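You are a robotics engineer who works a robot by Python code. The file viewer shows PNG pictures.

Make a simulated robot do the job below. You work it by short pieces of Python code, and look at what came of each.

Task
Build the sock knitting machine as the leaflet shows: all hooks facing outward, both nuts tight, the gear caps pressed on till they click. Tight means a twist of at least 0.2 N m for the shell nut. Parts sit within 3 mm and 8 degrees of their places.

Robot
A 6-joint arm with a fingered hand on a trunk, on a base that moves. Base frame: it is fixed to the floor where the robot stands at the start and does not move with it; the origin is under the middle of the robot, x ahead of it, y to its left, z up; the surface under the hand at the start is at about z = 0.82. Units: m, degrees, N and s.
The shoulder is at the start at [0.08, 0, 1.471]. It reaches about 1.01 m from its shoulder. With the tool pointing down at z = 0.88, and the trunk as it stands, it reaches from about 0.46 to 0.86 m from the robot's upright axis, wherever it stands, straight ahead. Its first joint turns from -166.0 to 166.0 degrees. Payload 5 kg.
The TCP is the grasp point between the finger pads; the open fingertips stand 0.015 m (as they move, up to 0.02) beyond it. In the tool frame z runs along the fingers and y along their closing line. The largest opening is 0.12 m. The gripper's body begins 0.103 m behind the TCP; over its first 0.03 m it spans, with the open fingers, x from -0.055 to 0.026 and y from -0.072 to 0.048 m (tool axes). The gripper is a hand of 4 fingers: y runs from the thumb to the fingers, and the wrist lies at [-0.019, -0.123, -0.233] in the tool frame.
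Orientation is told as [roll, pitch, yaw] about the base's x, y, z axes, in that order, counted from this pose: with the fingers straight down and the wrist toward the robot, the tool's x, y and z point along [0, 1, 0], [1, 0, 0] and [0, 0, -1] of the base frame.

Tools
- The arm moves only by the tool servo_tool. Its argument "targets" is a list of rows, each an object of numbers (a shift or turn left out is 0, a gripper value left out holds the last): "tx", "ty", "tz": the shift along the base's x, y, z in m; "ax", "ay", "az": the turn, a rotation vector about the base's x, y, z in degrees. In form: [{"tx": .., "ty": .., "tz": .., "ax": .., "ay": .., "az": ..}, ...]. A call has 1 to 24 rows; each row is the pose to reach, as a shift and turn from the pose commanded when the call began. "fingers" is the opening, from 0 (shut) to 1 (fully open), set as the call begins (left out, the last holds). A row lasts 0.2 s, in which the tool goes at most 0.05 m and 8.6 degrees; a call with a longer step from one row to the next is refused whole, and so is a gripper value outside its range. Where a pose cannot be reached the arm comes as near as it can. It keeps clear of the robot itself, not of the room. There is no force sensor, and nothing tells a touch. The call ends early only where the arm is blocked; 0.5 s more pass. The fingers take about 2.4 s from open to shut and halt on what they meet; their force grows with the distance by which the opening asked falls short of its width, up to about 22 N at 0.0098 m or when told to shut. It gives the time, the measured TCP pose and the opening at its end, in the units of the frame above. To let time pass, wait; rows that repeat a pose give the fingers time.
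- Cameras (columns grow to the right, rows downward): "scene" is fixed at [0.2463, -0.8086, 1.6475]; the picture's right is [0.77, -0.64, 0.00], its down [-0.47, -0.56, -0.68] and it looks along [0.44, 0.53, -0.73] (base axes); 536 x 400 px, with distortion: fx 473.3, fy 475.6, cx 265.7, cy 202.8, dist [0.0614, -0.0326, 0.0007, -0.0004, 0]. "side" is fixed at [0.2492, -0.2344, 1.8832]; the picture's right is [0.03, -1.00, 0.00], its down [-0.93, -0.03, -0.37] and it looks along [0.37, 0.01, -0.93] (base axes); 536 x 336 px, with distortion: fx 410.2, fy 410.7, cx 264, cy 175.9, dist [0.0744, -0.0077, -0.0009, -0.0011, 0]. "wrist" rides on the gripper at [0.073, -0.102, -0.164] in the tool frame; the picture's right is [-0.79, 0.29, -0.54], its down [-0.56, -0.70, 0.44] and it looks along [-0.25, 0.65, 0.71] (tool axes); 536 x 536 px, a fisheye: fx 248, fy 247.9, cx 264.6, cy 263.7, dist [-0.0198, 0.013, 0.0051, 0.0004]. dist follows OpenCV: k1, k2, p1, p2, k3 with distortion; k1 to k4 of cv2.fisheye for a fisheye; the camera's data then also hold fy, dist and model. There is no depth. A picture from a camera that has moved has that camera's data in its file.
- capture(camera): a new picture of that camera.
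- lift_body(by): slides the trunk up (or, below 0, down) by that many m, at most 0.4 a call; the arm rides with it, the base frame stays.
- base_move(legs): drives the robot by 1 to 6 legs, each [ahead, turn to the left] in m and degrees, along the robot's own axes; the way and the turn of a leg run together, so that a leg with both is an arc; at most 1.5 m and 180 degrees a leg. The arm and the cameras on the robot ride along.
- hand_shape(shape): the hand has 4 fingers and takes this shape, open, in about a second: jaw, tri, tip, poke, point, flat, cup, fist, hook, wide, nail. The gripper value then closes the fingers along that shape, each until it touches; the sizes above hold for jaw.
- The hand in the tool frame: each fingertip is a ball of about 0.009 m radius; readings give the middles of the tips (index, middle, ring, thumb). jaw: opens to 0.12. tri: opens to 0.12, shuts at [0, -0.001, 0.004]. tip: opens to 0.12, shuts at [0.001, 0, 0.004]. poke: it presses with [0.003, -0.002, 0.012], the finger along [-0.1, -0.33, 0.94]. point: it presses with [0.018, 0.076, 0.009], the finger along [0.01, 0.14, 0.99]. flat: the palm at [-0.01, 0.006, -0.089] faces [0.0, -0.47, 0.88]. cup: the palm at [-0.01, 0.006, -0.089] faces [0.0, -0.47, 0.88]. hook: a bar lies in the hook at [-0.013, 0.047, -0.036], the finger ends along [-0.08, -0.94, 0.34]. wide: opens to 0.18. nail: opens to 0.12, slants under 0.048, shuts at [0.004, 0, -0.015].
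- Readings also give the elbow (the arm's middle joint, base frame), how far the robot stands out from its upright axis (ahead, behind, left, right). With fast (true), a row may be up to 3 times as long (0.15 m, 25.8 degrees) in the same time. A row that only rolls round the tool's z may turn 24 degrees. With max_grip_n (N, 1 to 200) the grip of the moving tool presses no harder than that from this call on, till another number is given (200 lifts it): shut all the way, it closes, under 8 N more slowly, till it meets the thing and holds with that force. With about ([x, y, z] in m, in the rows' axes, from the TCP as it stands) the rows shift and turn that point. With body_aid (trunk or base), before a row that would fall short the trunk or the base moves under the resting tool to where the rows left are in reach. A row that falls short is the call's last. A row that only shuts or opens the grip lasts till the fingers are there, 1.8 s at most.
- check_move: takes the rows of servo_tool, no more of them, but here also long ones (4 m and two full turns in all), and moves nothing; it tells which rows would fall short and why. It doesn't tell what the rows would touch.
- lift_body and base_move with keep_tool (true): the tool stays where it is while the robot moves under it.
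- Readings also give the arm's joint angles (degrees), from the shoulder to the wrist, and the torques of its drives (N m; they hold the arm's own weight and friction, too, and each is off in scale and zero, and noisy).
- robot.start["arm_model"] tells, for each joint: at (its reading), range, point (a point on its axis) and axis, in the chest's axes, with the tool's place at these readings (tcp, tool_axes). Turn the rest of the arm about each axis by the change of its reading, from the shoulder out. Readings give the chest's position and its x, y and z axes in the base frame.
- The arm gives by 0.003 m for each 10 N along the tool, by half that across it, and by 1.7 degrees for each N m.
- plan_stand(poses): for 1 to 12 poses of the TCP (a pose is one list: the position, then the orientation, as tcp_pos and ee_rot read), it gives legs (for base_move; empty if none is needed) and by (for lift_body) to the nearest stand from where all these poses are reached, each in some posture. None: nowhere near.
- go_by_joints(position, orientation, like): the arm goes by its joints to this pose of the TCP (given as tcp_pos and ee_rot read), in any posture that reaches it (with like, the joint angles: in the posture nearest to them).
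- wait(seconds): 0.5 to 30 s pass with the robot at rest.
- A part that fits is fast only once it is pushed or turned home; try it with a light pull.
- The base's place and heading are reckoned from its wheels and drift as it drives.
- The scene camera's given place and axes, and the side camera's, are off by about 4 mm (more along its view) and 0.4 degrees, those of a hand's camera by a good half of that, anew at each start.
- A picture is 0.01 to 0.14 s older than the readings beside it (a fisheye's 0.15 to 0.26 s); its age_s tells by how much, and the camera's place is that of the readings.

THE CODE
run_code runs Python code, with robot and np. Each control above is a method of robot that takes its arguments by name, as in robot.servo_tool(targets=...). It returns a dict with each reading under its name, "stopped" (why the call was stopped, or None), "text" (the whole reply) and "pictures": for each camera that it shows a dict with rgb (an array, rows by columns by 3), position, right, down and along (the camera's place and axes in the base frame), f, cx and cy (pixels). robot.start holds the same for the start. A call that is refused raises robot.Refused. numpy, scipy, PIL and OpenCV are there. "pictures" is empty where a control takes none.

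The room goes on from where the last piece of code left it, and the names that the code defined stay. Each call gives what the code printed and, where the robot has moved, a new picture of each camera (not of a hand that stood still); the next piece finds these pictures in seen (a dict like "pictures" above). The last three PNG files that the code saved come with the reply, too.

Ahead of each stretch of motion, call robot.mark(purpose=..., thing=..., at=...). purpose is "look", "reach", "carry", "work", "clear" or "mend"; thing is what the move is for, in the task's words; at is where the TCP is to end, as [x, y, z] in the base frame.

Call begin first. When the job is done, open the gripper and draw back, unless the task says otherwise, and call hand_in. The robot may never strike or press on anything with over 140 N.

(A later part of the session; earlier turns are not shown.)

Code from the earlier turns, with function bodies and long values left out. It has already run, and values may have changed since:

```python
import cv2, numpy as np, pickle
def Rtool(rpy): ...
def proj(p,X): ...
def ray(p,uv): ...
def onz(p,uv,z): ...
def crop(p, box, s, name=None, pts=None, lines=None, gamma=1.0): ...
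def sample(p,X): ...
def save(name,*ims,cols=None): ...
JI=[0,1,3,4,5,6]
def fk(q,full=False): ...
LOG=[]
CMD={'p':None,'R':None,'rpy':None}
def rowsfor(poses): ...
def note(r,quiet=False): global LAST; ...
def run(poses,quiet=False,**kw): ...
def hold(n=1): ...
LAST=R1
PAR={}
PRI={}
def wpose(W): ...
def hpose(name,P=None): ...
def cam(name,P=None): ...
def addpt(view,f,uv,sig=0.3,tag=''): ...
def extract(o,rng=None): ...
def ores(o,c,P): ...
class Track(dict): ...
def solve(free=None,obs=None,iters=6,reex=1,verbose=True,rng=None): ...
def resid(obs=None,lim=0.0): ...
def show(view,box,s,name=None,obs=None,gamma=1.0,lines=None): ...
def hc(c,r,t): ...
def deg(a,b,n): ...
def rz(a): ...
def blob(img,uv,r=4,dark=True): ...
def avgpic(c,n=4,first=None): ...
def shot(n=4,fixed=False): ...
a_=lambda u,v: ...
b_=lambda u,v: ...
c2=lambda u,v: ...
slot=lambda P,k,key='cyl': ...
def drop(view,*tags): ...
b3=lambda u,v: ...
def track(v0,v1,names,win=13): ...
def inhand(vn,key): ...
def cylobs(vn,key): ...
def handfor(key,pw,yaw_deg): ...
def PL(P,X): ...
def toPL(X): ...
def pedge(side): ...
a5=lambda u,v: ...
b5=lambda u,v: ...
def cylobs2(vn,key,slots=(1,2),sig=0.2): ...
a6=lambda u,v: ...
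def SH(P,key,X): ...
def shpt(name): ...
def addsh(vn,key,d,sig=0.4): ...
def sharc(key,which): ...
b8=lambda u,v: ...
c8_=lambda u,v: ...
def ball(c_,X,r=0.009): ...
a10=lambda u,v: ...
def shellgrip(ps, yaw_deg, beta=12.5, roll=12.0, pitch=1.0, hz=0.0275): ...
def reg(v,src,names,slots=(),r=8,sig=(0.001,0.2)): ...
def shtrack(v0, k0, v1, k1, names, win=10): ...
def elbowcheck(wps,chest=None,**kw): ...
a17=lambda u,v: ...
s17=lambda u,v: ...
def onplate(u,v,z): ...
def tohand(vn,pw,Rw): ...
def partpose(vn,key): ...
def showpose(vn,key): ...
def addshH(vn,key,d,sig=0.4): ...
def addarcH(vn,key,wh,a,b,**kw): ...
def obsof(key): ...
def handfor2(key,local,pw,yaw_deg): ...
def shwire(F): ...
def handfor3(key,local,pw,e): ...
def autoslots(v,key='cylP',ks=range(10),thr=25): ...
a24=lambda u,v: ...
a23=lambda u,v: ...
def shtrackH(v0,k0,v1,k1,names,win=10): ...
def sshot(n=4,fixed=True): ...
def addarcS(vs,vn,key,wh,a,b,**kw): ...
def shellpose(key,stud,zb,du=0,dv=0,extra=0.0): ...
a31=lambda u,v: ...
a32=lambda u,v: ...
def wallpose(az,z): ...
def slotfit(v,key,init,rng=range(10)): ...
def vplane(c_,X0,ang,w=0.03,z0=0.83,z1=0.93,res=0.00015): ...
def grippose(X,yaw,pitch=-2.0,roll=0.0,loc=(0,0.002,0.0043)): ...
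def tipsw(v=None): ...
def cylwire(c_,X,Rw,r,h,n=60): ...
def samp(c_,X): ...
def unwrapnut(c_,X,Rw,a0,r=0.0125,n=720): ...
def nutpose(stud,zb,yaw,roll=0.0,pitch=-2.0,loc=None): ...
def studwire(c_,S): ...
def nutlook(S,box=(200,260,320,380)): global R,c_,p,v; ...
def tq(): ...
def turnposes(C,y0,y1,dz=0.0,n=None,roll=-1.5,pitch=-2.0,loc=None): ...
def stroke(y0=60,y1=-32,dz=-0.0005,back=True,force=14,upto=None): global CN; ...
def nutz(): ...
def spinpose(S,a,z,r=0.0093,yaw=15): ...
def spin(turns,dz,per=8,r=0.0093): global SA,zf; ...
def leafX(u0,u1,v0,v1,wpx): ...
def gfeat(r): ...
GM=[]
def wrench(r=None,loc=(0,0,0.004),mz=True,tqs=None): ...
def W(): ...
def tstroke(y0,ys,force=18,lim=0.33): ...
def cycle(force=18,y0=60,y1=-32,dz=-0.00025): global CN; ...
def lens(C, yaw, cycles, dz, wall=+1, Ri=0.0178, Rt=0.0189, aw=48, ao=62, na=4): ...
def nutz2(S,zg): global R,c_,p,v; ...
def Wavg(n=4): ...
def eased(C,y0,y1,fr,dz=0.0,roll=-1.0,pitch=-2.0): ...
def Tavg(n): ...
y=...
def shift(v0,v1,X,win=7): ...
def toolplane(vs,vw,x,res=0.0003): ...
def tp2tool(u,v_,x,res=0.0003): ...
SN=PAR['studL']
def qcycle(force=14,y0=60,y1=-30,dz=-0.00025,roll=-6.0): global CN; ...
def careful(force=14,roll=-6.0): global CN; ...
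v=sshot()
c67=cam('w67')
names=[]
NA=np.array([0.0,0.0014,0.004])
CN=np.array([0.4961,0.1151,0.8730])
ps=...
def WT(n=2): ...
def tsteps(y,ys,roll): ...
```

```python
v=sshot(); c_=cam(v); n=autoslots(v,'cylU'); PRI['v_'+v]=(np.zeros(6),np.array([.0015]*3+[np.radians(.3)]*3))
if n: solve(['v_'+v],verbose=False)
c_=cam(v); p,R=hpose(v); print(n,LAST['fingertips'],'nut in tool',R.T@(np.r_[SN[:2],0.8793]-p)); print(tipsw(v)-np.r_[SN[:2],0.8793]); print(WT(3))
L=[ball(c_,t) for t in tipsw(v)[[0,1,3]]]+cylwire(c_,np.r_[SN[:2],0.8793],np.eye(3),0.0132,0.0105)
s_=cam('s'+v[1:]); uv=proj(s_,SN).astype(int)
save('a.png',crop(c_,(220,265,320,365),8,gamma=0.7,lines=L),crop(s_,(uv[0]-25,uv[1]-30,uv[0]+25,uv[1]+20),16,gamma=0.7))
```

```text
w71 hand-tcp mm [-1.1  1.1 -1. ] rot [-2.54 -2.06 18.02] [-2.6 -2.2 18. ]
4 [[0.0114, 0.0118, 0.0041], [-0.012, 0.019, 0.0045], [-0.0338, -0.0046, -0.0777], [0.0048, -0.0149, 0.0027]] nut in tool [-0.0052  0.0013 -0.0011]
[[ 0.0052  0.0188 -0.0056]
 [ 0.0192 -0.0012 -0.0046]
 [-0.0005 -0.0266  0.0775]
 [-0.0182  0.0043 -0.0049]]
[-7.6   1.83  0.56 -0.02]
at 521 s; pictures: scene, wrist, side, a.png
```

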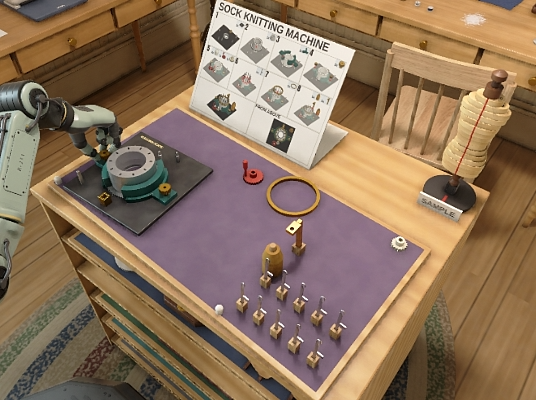

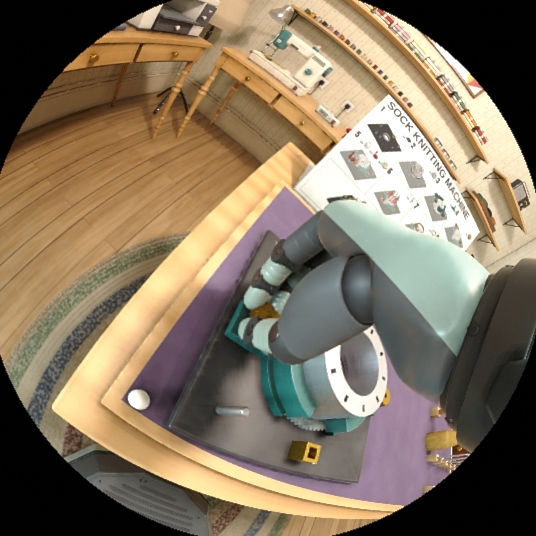

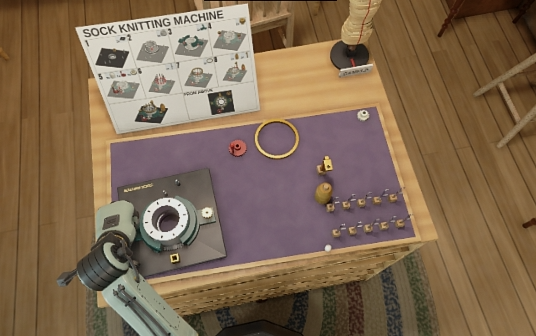

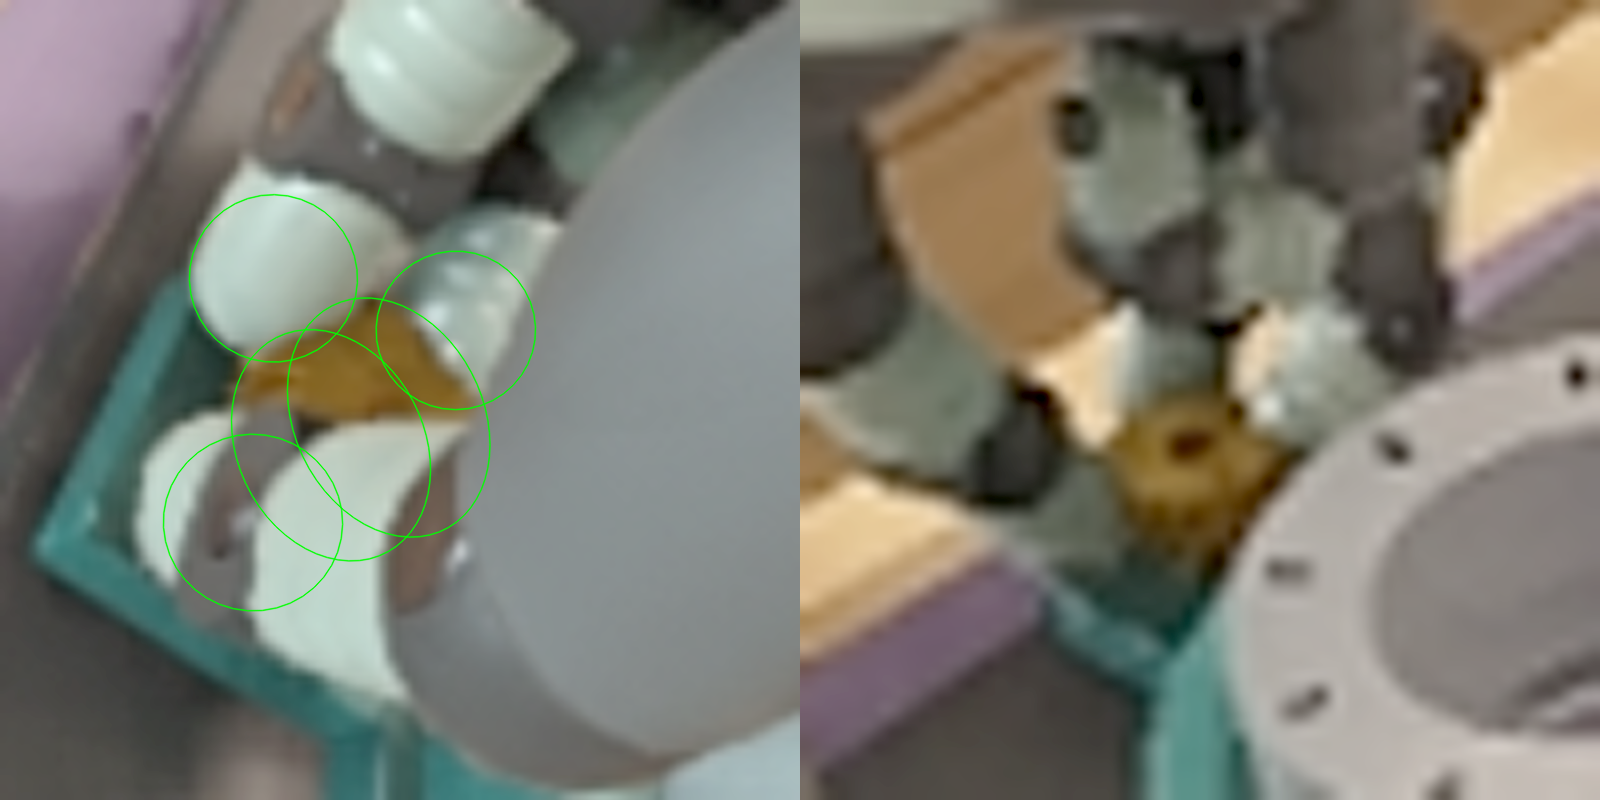

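```python
run(hold(1),quiet=True,fingers=0.27)
NA=np.array([0.0,0.0027,0.0135])
ZT=0.8793; CT=np.array([0.4961,0.1151,ZT-0.0008])
ps=[grippose(CT+[0,0,dz],y,-2,r,NA) for dz,y,r in ((-0.011,20,-3),(-0.005,24,-2.5),(0.001,29,-2),(0.004,34,-1))]
run(ps,quiet=True); print(W())
ps=[grippose(CT+[0,0,dz],y,-2,r,NA) for dz,y,r in ((0.005,39,0),(0.005,44,0),(0.004,48,0),(0.003,50,0),(0.002,50,0))]
run(ps,quiet=True,fingers=0.0); print(W(),LAST['fingertips'],LAST['grip_width'])
def rep_(n=1):
    w=WT(n); F=np.array(LAST['fingertips']); print(LAST['ee_rot'],((np.array(LAST['tcp_pos'])-CMD['p'])*1e3).round(1),w,(F[[0,1,3]]*1e3).round(1).tolist()); return w
for dz in (-0.002,-0.005):
    run([grippose(CT+[0,0,dz],50,-2,0,NA)],quiet=True); rep_()
v=sshot(); c_=cam(v); n=autoslots(v,'cylU'); PRI['v_'+v]=(np.zeros(6),np.array([.0015]*3+[np.radians(.3)]*3))
if n: solve(['v_'+v],verbose=False)
c_=cam(v); p,R=hpose(v); print(n,'nut in tool',R.T@(np.r_[SN[:2],ZT]-p)); T_=tipsw(v)[[0,1,3]]-np.r_[SN[:2],ZT]; print(T_*1e3,np.hypot(T_[:,0],T_[:,1])*1e3)
s_=cam('s'+v[1:]); uv=proj(s_,SN).astype(int)
save('a.png',crop(c_,(220,265,320,365),8,gamma=0.7),crop(s_,(uv[0]-25,uv[1]-30,uv[0]+25,uv[1]+20),16,gamma=0.7))
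```

```text
[-0.54 -0.19  1.13  0.  ]
[ 0.15  0.06 -0.49 -0.08] [[0.0106, 0.008, 0.0045], [-0.0107, 0.0047, 0.0055], [-0.0334, -0.009, -0.0666], [-0.0001, -0.0093, 0.0034]] 0.0
[0.0, -2.3, 49.8] [ 0.1 -0.3  2.9] [-0.12  2.02  5.18 -0.05] [[11.1, 6.1, 3.9], [-12.0, 2.8, 3.0], [1.4, -3.8, 2.2]]
[0.0, -2.4, 49.8] [-0.3 -0.8  7.1] [ 0.19  2.12 10.49  0.01] [[11.1, 6.1, 3.9], [-12.8, 3.1, 3.2], [0.5, -3.1, 1.9]]
w72 hand-tcp mm [-0.2 -0.6  0.1] rot [-0.04 -2.23 49.69] [-0.1 -2.3 49.7]
10 nut in tool [0.0002 0.0025 0.0138]
[[-6.3033  9.4819 10.0281]
 [ 9.9862 -8.2662 10.6228]
 [-4.2034 -4.4443 11.6559]] [11.3859 12.9636  6.1173]
at 527 s; pictures: scene, wrist, side, a.png
```

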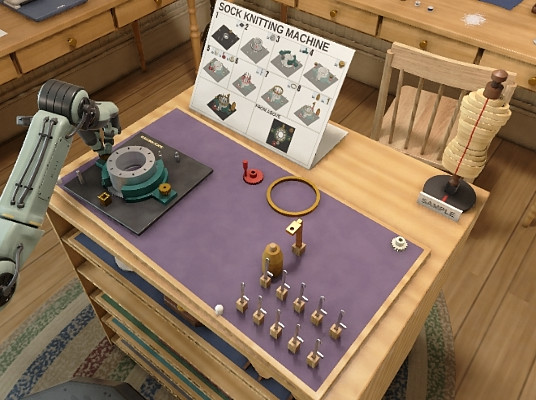

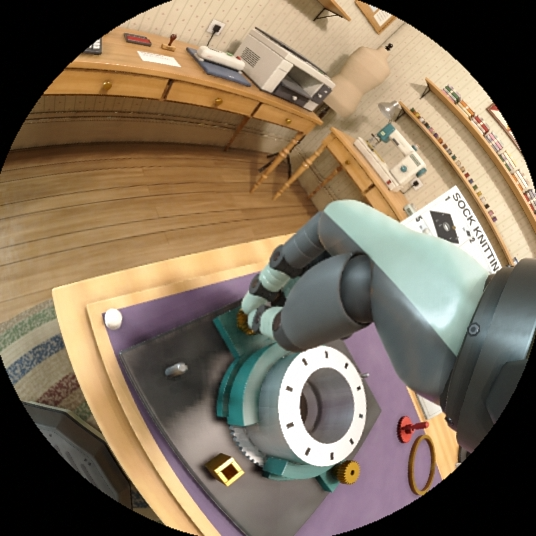

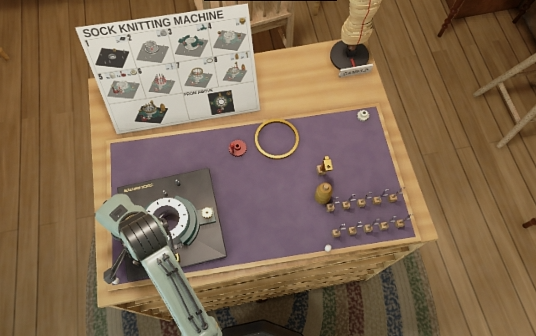

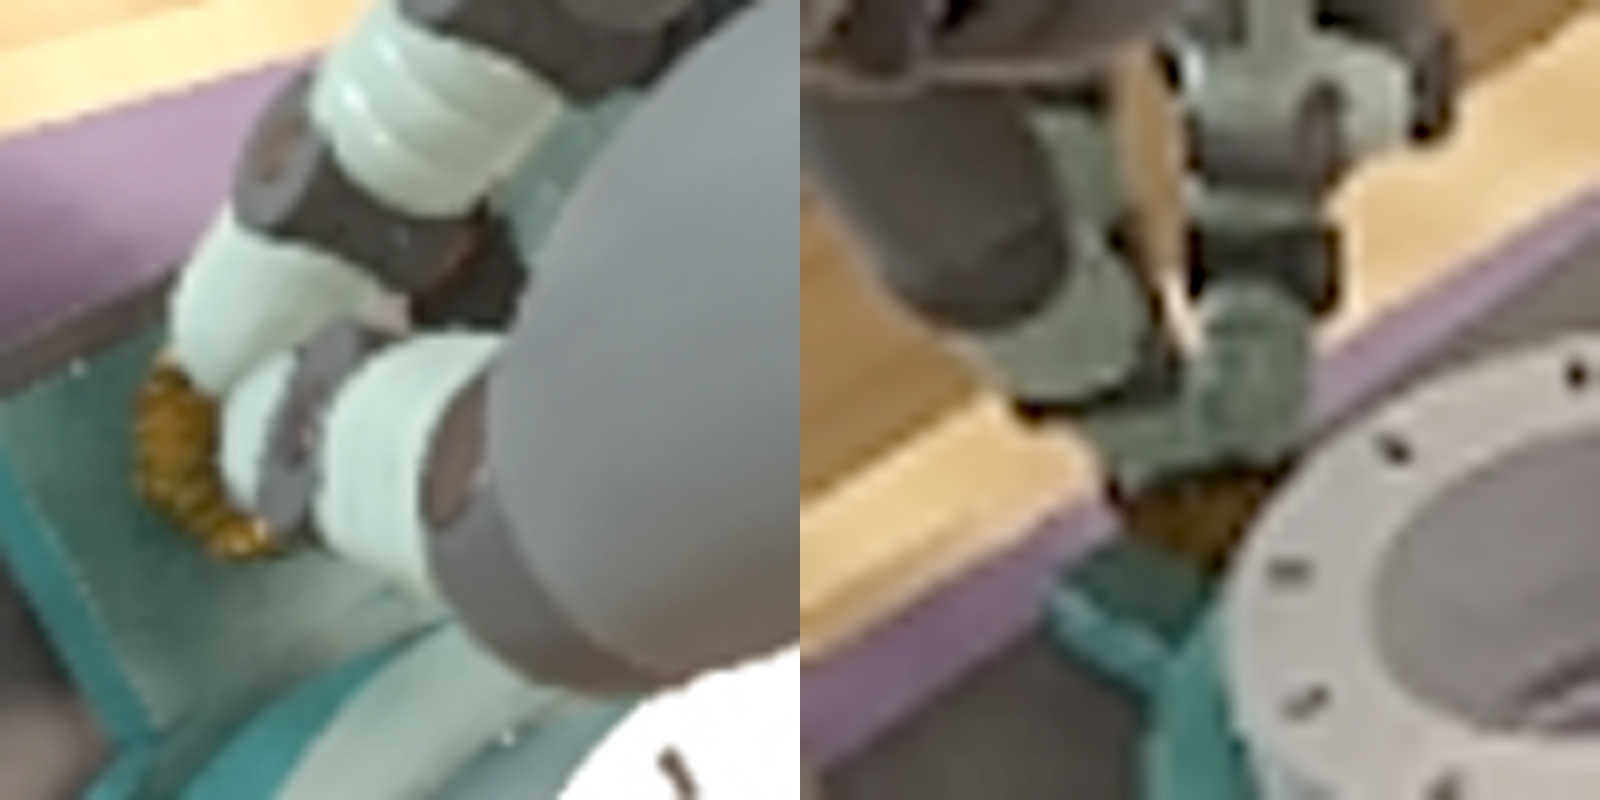

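```python
CT=CT+rz(np.radians(50))@np.array([0.0,0.0005,0])
run([grippose(CT+[0,0,dz],50,-2,0,NA) for dz in (-0.009,-0.013,-0.016,-0.019)],quiet=True); w0=rep_(3)
CP=CT+[0,0,-0.019]
y=50
for y1 in (40,30,20):
    run(turnposes(CP,y,y1,roll=0,n=2),quiet=True); y=y1; w=rep_(2)
    if w[3]-w0[3]<-0.36 or np.hypot(w[0],w[1])>14 or w[2]<0.6*w0[2]: break
```

```text
time_s: 528.0
tcp_pos: [0.4938, 0.1118, 0.8938]
ee_rot: [0.1, -3.0, 49.7]
grip_width: 0.0
shape: tri
fingertips: [[0.0111, 0.0061, 0.0039], [-0.0128, 0.0031, 0.0032], [-0.0331, -0.0041, -0.0778], [0.0005, -0.0031, 0.0019]]
joint angles: [-19.3, 2.0, 0.0, 118.2, 11.4, -82.0, -15.3]
joint torques: [-0.07, -2.28, -0.18, -6.63, -0.6, -0.87, -0.43]
elbow: [0.1575, -0.1682, 0.9819]
joints allow a turn about the tool's z of: [100.0, -80.0]
trunk travel left (down, up): [-0.665, 0.175]
robot x, y, heading: [0.0363, -0.2107, 12.5]
stands out: [0.581, 0.296, 0.338, 0.338]
chest position: [0.0331, -0.2152, 1.3858]
chest axes: [[0.9754, 0.2203, 0.0035], [-0.2203, 0.9754, 0.0018], [-0.003, -0.0025, 1.0]]
Traceback (most recent call last):
  File "code140", line 2, in <module>
    run([grippose(CT+[0,0,dz],50,-2,0,NA) for dz in (-0.009,-0.013,-0.016,-0.019)],quiet=True); w0=rep_(3)
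    ~~~^^^^^^^^^^^^^^^^^^^^^^^^^^^^^^^^^^^^^^^^^^^^^^^^^^^^^^^^^^^^^^^^^^^^^^^^^^^^^^^^^^^^^^^
RuntimeError: move ended short
at 528 s; pictures: scene, wrist, side
```

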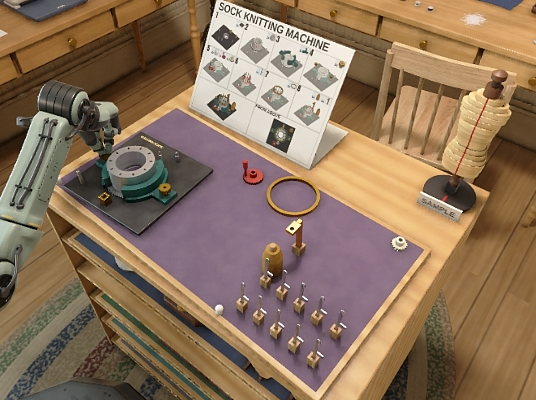

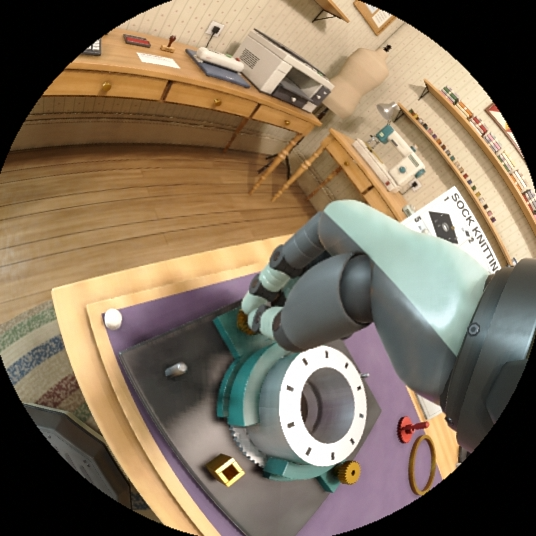

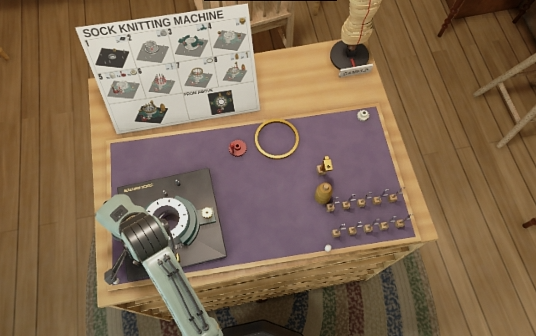

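```python
TOL=[0.015]
def run(poses,quiet=False,**kw):
    n=len(poses); k=int(np.ceil(n/24)); sz=int(np.ceil(n/k))
    for i in range(0,n,sz):
        ch=poses[i:i+sz]; r=robot.servo_tool(targets=rowsfor(ch),**kw)
        CMD['p']=np.array(ch[-1][0],float); CMD['rpy']=np.array(ch[-1][1],float); note(r,quiet)
        if r['stopped'] or np.linalg.norm(np.array(r['tcp_pos'])-CMD['p'])>TOL[0]:
            print(r['text']); raise RuntimeError('move ended short')
    return r
TOL[0]=0.035
w0=rep_(3)
CP=CT+[0,0,-0.019]
y=50
for y1 in (42,34,26):
    run(turnposes(CP,y,y1,roll=0,n=2),quiet=True); y=y1; w=rep_(2)
    if w[3]-w0[3]<-0.36 or np.hypot(w[0]-w0[0],w[1]-w0[1])>12 or w[2]<0.6*w0[2]: break
```

```text
[0.1, -3.0, 49.7] [ 0.1 -1.2 20.9] [ 0.45 11.01 41.58  0.2 ] [[11.1, 6.1, 3.9], [-12.8, 3.1, 3.2], [0.5, -3.1, 1.9]]
[0.4, -2.8, 41.9] [-0.1 -1.5 20.7] [ 2.98 10.22 42.63  0.09] [[11.1, 4.8, 4.0], [-12.8, 3.1, 3.2], [0.5, -3.1, 1.9]]
[0.4, -3.0, 34.1] [ 0.7 -1.  20.1] [ 3.29  9.78 39.5  -0.03] [[11.1, 4.8, 4.0], [-12.8, 3.1, 3.2], [-0.9, -3.4, 1.6]]
[0.4, -2.8, 25.9] [ 1.1 -1.  20. ] [ 4.35  9.98 40.33 -0.04] [[11.1, 4.8, 4.0], [-12.8, 3.1, 3.2], [-1.2, -3.1, 0.8]]
at 533 s; pictures: scene, wrist, side
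```

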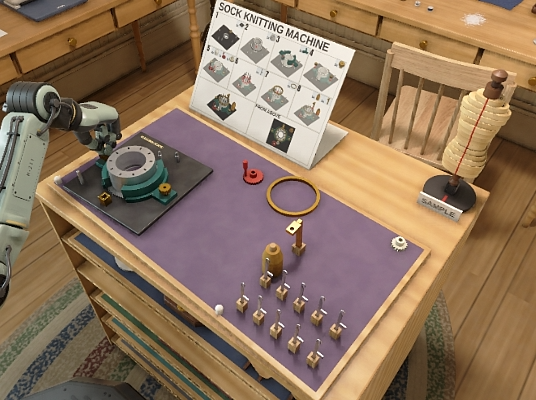

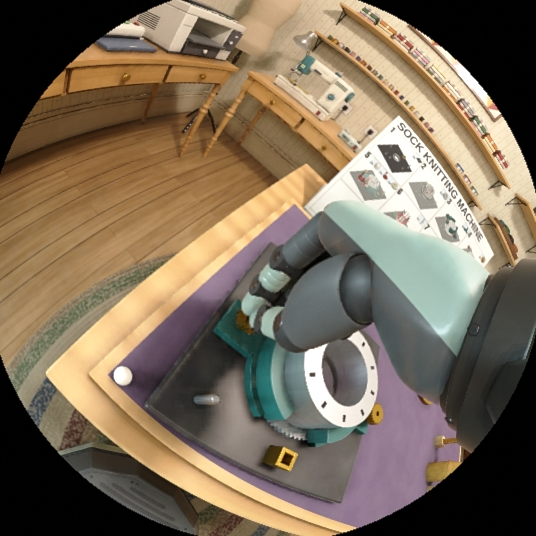

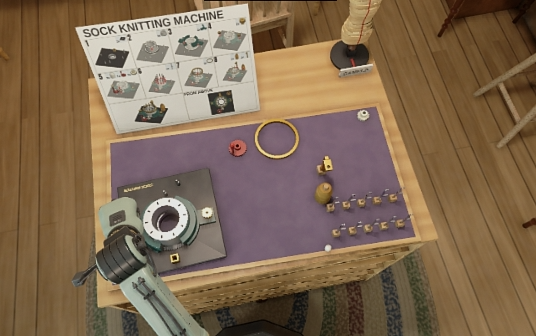

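```python
def regshot():
    global v,c_,p,R
    v=sshot(); c_=cam(v); PRI['v_'+v]=(np.zeros(6),np.array([.002]*3+[np.radians(.3)]*3)); n=autoslots(v,'cylU')
    if n: solve(['v_'+v],verbose=False)
    c_=cam(v); p,R=hpose(v); return v
def knurl(vv,S,zt,n=1440):
    c=cam(vv); a=np.radians(np.linspace(360,0,n)); z=np.arange(0.003,-0.013,-0.0001); A_,Z_=np.meshgrid(a,z)
    rr=np.where(Z_>0,0.0128-Z_,0.0128); X=np.stack([S[0]+rr*np.cos(A_),S[1]+rr*np.sin(A_),zt+np.minimum(Z_,0)],-1)
    im=(255*(sample(c,X)/255.)**0.6).astype(np.uint8)
    for k in range(0,360,15): im[:8,min(n-1,int((360-k)/360*n))]=(255,0,0)
    return im
va=regshot(); print(WT(1))
run(turnposes(CP,26,19,roll=0,n=2),quiet=True); rep_(2)
vb=regshot()
save('a.png',*[knurl(k,SN,ZT,2880)[:,900:2300] for k in ('w72',va,vb)],cols=1)
save('b.png',*[crop(cam(k),(228,300,268,345),16,gamma=0.6) for k in ('w72',va,vb)])
```

```text
w73 hand-tcp mm [-1.2 -1.4  0.2] rot [ 0.36 -2.71 26.05] [ 0.4 -2.8 25.9]
[ 4.62 10.36 40.72 -0.04]
[0.4, -2.9, 19.1] [-0.4 -1.1 20.1] [ 5.91  7.79 37.75 -0.08] [[10.1, 4.9, 4.3], [-12.8, 3.1, 3.2], [-1.2, -2.3, 1.0]]
w74 hand-tcp mm [ 0.8 -1.7 -0.2] rot [ 0.33 -2.93 19.17] [ 0.4 -2.9 19.1]
at 535 s; pictures: scene, wrist, side, a.png, b.png
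```

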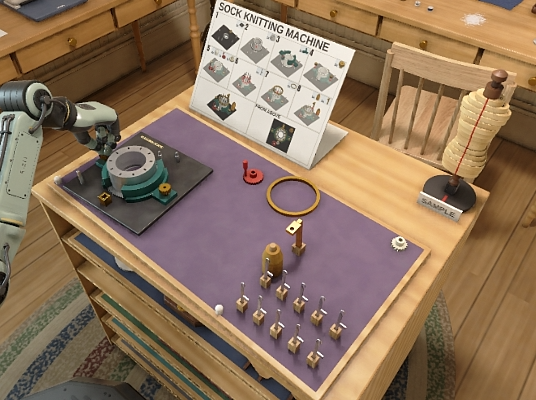

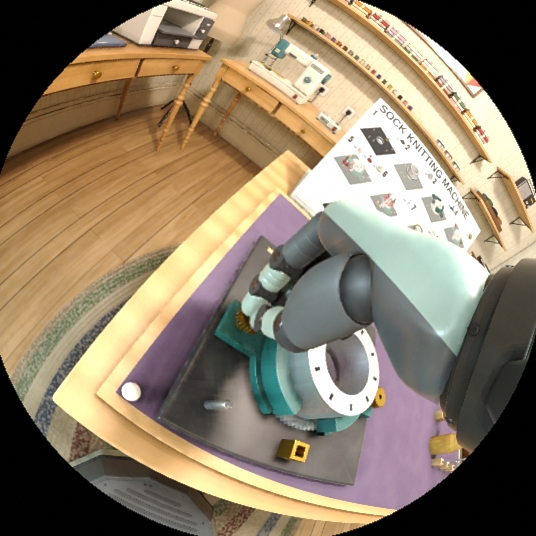

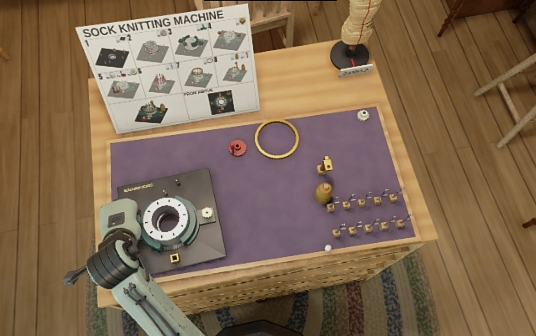

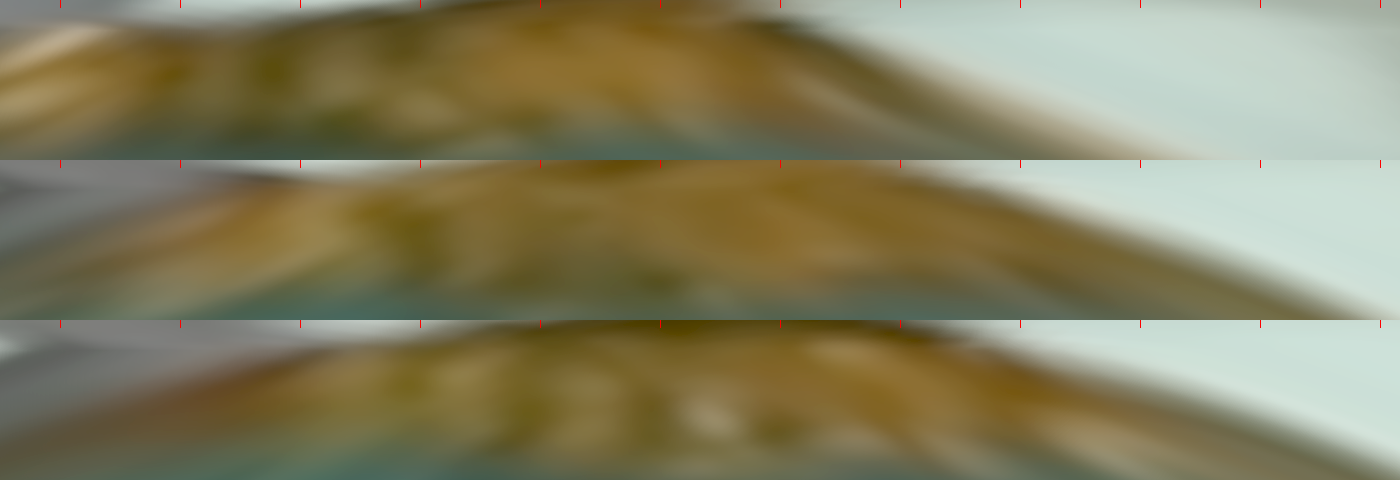

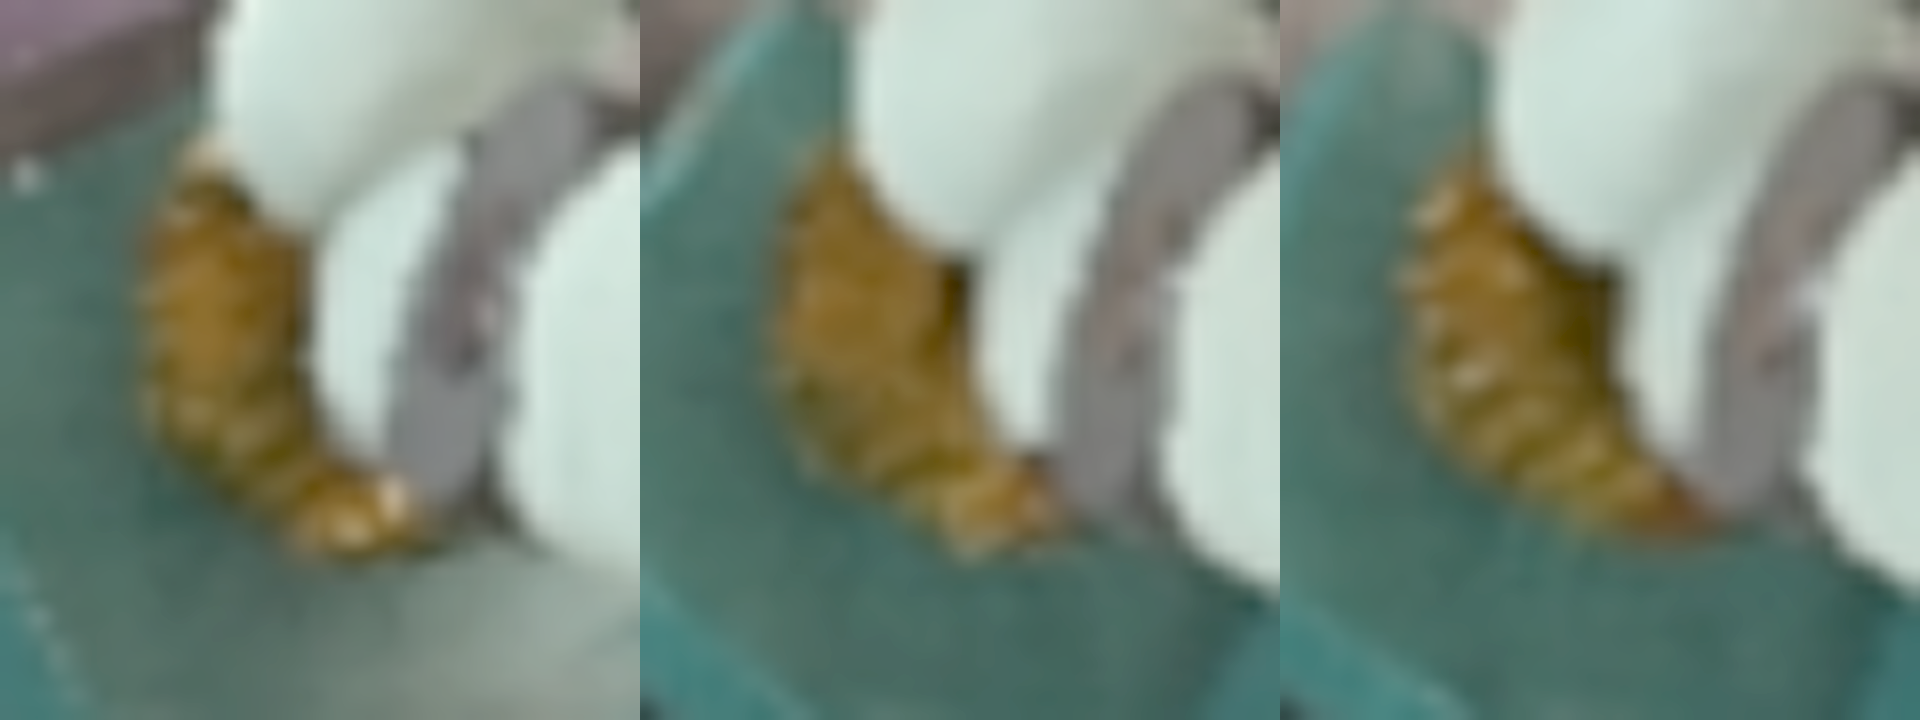

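```python
print('nut in tool',R.T@(np.r_[SN[:2],ZT]-p)); T_=tipsw(v)[[0,1,3]]-np.r_[SN[:2],ZT]; print(T_*1e3,np.hypot(T_[:,0],T_[:,1])*1e3)
def wrench6(r=None,loc=(0,0,0.004),tqs=None):
    r=r or LAST; q=np.array(r['joint angles']); pp,RR,pts,axs=fk(q,True); pp=pp+RR@np.array(loc)
    F=gfeat(r); t=np.array([(r['joint torques'] if tqs is None else tqs)[JI[j]]-F[j]@GM[j][0] for j in range(6)])
    w=np.linalg.solve(np.c_[np.cross(axs,pp-pts),axs],t); return np.r_[RR.T@w[:3],RR.T@w[3:]]
for r in LOG[-16:]: print(r['time_s'],r['ee_rot'][2],wrench6(r,NA).round(2))
for k in range(2):
    e=CMD['rpy'].copy(); CP=CP+rz(np.radians(e[2]))@np.array([0.002,0,0])
    run(turnposes(CP,e[2],e[2]-3,roll=0,n=1),quiet=True); rep_(2)
```

```text
nut in tool [0.0009 0.0028 0.0134]
[[ -1.5161   9.1893   9.2518]
 [  4.2951 -13.0455  10.092 ]
 [ -4.725   -3.926   12.1001]] [ 9.3135 13.7344  6.1432]
525.9 49.8 [ 2.13 -0.22  5.08 -0.56 -0.59  0.4 ]
526.6 49.8 [-0.55  1.38 10.93 -0.27  0.21 -0.1 ]
527.1 49.7 [-0.07  1.32 10.91 -0.3   0.05 -0.03]
528.0 49.7 [-1.63  5.34 44.9  -2.06  0.61 -0.41]
528.5 49.7 [-0.67  7.81 42.25 -0.95  0.34 -0.31]
529.0 49.7 [ 0.15  7.03 42.13 -1.18  0.12 -0.15]
529.8 41.8 [ 5.66  4.46 43.31 -1.66 -0.64  0.37]
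530.3 41.9 [ 5.23  3.99 43.3  -1.74 -0.62  0.36]
530.9 34.2 [ 6.78  4.79 40.55 -1.55 -0.92  0.64]
531.4 34.1 [ 5.16  4.15 39.82 -1.53 -0.49  0.4 ]
532.2 25.9 [ 8.34  5.34 42.23 -1.55 -1.04  0.73]
532.7 25.9 [ 8.15  4.55 40.71 -1.51 -1.01  0.67]
533.2 25.9 [ 7.81  5.   41.9  -1.62 -0.84  0.61]
533.8 19.1 [11.43  0.42 39.86 -2.3  -1.41  1.04]
534.3 19.1 [10.11  1.61 40.39 -2.01 -1.12  0.79]
534.8 19.1 [10.27  2.04 40.59 -1.93 -1.16  0.81]
[0.3, -2.7, 16.3] [-2.  -1.9 20.1] [ 6.03 11.37 39.81 -0.07] [[10.1, 4.9, 4.3], [-12.8, 3.1, 3.2], [-1.2, -2.3, 1.0]]
[0.3, -2.4, 13.1] [-3.2 -2.6 20.1] [ 7.04 14.02 40.02 -0.13] [[10.1, 4.9, 4.3], [-12.8, 3.1, 3.2], [-1.2, -3.1, 1.7]]
at 537 s; pictures: scene, wrist, side
```

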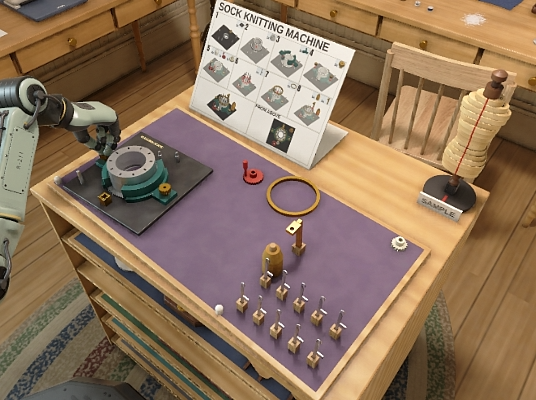

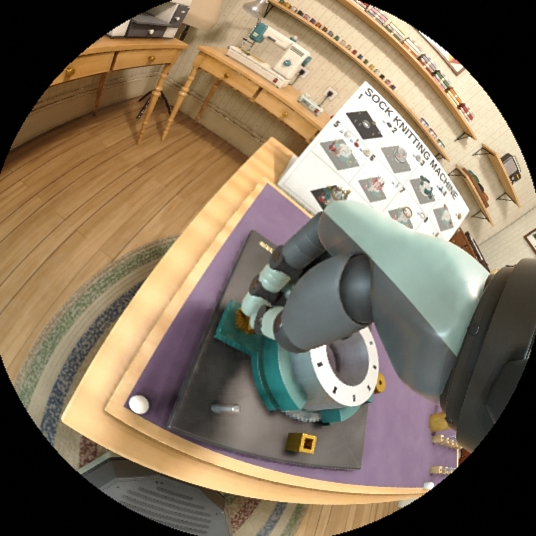

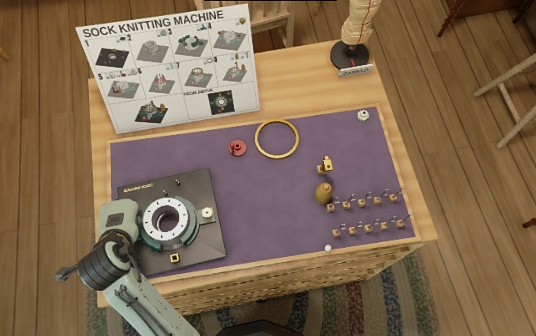

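```python
TOL[0]=0.045
e=CMD['rpy'].copy(); d=rz(np.radians(e[2]))@np.array([-0.005,-0.001,-0.011])
run([grippose(CP+d*t,e[2],-2,0,NA) for t in (0.3,0.6,0.85,1.0)],quiet=True); CP=CP+d; w0=rep_(2)
va=regshot()
y=e[2]
for y1 in (5,-3,-10):
    run(turnposes(CP,y,y1,roll=0,n=2),quiet=True); y=y1; w=rep_(2)
    if np.hypot(w[0],w[1])>28 or w[2]<0.6*w0[2]: break
    if y1==-3: vb=regshot()
vc=regshot()
save('a.png',*[knurl(k,SN,ZT,2880)[:,1100:2500] for k in ('w74',va,vb,vc)],cols=1)
save('b.png',*[crop(cam(k),(228,300,268,345),16,gamma=0.6) for k in (va,vb,vc)])
print('nut in tool',R.T@(np.r_[SN[:2],ZT]-p))
```

```text
[0.7, -3.4, 13.0] [ 0.6 -2.3 31. ] [ 5.44 10.57 59.73 -0.04] [[12.0, 5.2, 4.6], [-12.8, 3.1, 3.2], [-1.0, -2.3, 0.7]]
w75 hand-tcp mm [-0.   0.9 -0.3] rot [ 0.64 -3.23 13.13] [ 0.7 -3.4 13. ]
[1.0, -3.7, 4.8] [ 0.9 -1.1 29.7] [ 4.26  7.61 57.65 -0.02] [[9.7, 4.8, 2.4], [-12.8, 3.1, 3.2], [-1.0, -2.3, 0.7]]
[1.3, -3.6, -3.3] [ 0.4 -1.9 30. ] [ 3.19  5.73 57.11 -0.02] [[11.0, 3.6, 2.8], [-13.9, 1.8, 2.8], [-0.5, -1.1, 0.9]]
w76 hand-tcp mm [1.1 1.2 0.5] rot [ 1.13 -3.45 -3.21] [ 1.3 -3.6 -3.3]
[1.1, -3.3, -10.1] [ 0.3 -1.8 29.9] [ 4.34  5.65 56.43  0.02] [[11.1, 2.4, 2.8], [-13.9, 1.8, 2.8], [-1.2, -1.2, 1.0]]
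w77 hand-tcp mm [0.2 0.1 0. ] rot [  1.14  -3.05 -10.02] [  1.1  -3.3 -10.1]
nut in tool [0.0011 0.0026 0.0129]
at 544 s; pictures: scene, wrist, side, a.png, b.png
```

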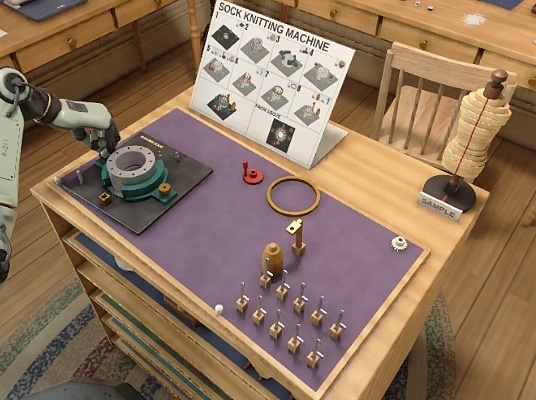

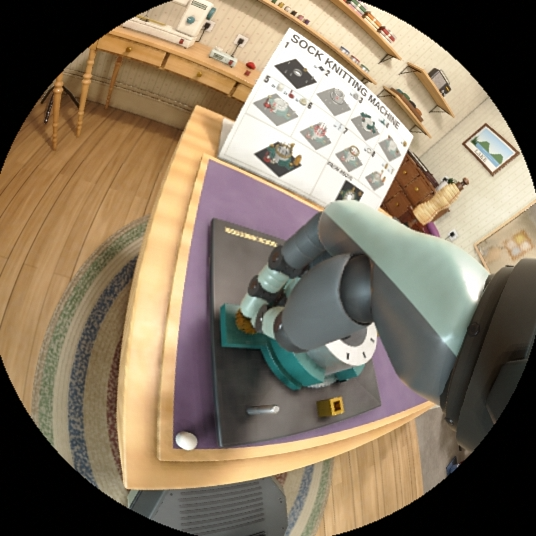

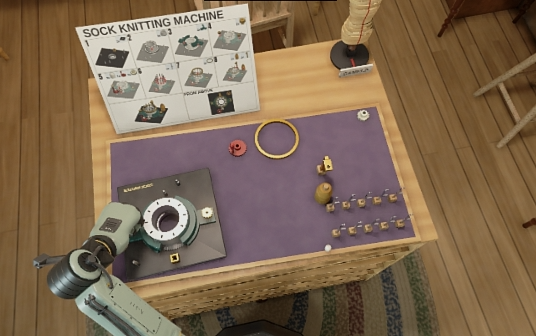

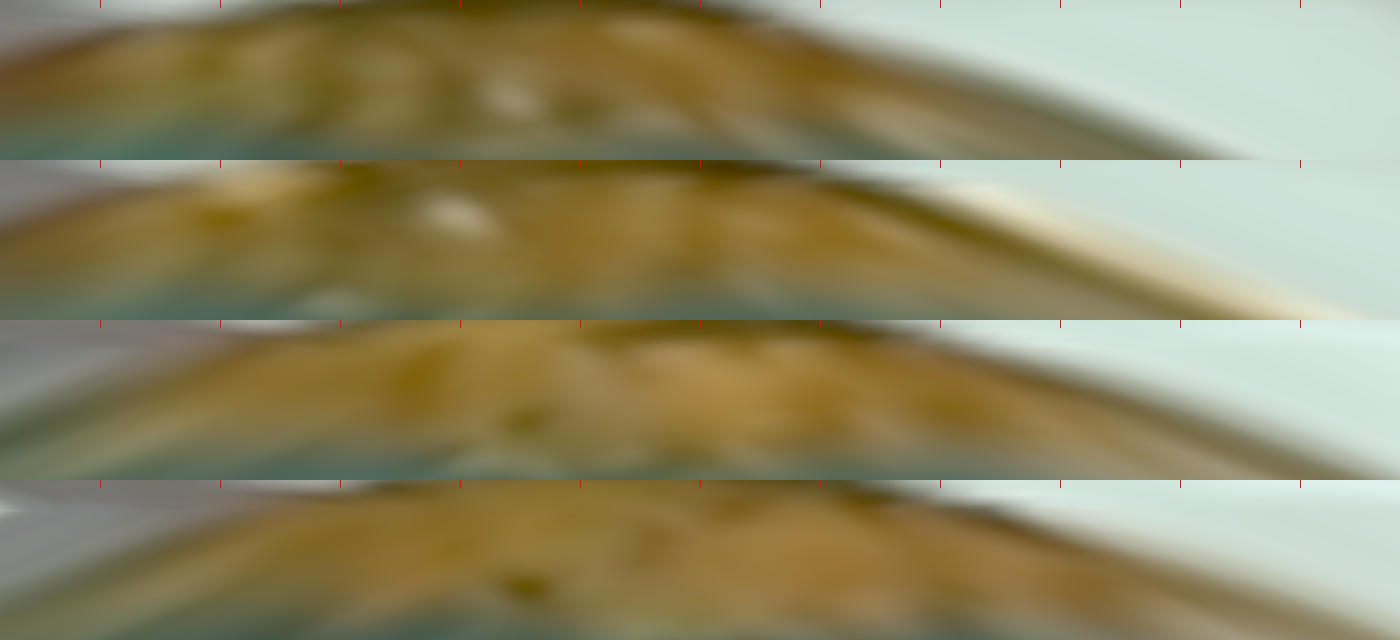

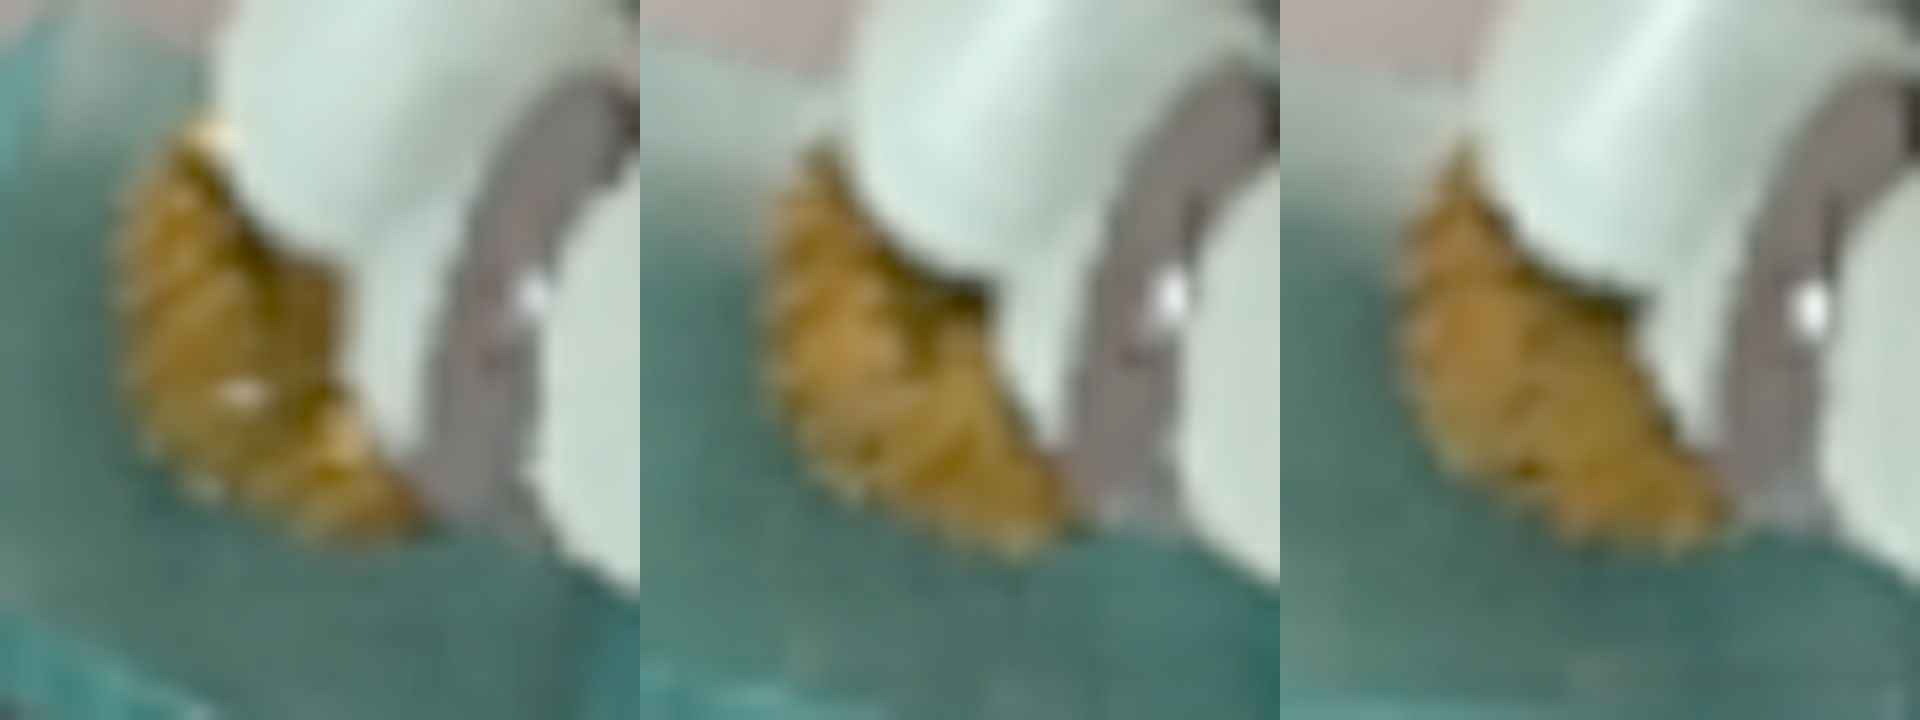

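```python
TOL[0]=0.06
e=CMD['rpy'].copy(); d=rz(np.radians(e[2]))@np.array([-0.0015,0.0005,-0.013])
run([grippose(CP+d*t,e[2],-2,0,NA) for t in (0.3,0.6,0.85,1.0)],quiet=True); CP=CP+d; w0=rep_(1)
run(turnposes(CP,-10,-24,roll=0,n=4),quiet=True); rep_(2)
va=regshot(); print('nut in tool',R.T@(np.r_[SN[:2],ZT]-p))
robot.mark(purpose='clear',thing='second nut',at=[0.5,0.11,0.93])
CU=np.array([0.4961,0.1151,ZT+0.003])
run([grippose(CP+(CU-CP)*t,-24,-2,0,NA) for t in (0.15,0.35,0.55,0.75,0.9,1.0)],quiet=True); rep_(2); TOL[0]=0.015
v=regshot(); print('nut in tool',R.T@(np.r_[SN[:2],ZT]-p))
s_=cam('s'+v[1:]); uv=proj(s_,SN).astype(int)
save('a.png',crop(cam(va),(220,265,320,365),7,gamma=0.7),crop(c_,(220,265,320,365),7,gamma=0.7))
```

```text
time_s: 544.8
tcp_pos: [0.4979, 0.1202, 0.8927]
ee_rot: [1.1, -3.4, -10.1]
grip_width: 0.0
shape: tri
fingertips: [[0.0118, 0.0043, 0.004], [-0.0137, 0.0011, 0.0026], [-0.0331, -0.0041, -0.0778], [-0.0009, -0.0005, 0.0014]]
joint angles: [-39.3, 6.2, 0.0, 113.5, -34.6, -95.7, 51.5]
joint torques: [0.39, 10.22, 0.05, 6.54, 0.09, 0.19, 0.06]
elbow: [0.1646, -0.1303, 0.9859]
joints allow a turn about the tool's z of: [30.0, -140.0]
trunk travel left (down, up): [-0.665, 0.175]
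robot x, y, heading: [0.0367, -0.2106, 12.6]
stands out: [0.569, 0.296, 0.356, 0.338]
chest position: [0.0379, -0.211, 1.384]
chest axes: [[0.9753, 0.2209, -0.0018], [-0.2209, 0.9753, -0.0014], [0.0014, 0.0018, 1.0]]
stopped in row 4: the arm was blocked; the commanded pose is now the measured one
Traceback (most recent call last):
  File "code145", line 3, in <module>
    run([grippose(CP+d*t,e[2],-2,0,NA) for t in (0.3,0.6,0.85,1.0)],quiet=True); CP=CP+d; w0=rep_(1)
    ~~~^^^^^^^^^^^^^^^^^^^^^^^^^^^^^^^^^^^^^^^^^^^^^^^^^^^^^^^^^^^^^^^^^^^^^^^^
  File "code141", line 8, in run
    print(r['text']); raise RuntimeError('move ended short')
                      ^^^^^^^^^^^^^^^^^^^^^^^^^^^^^^^^^^^^^^
RuntimeError: move ended short
at 545 s; pictures: scene, wrist, side
```

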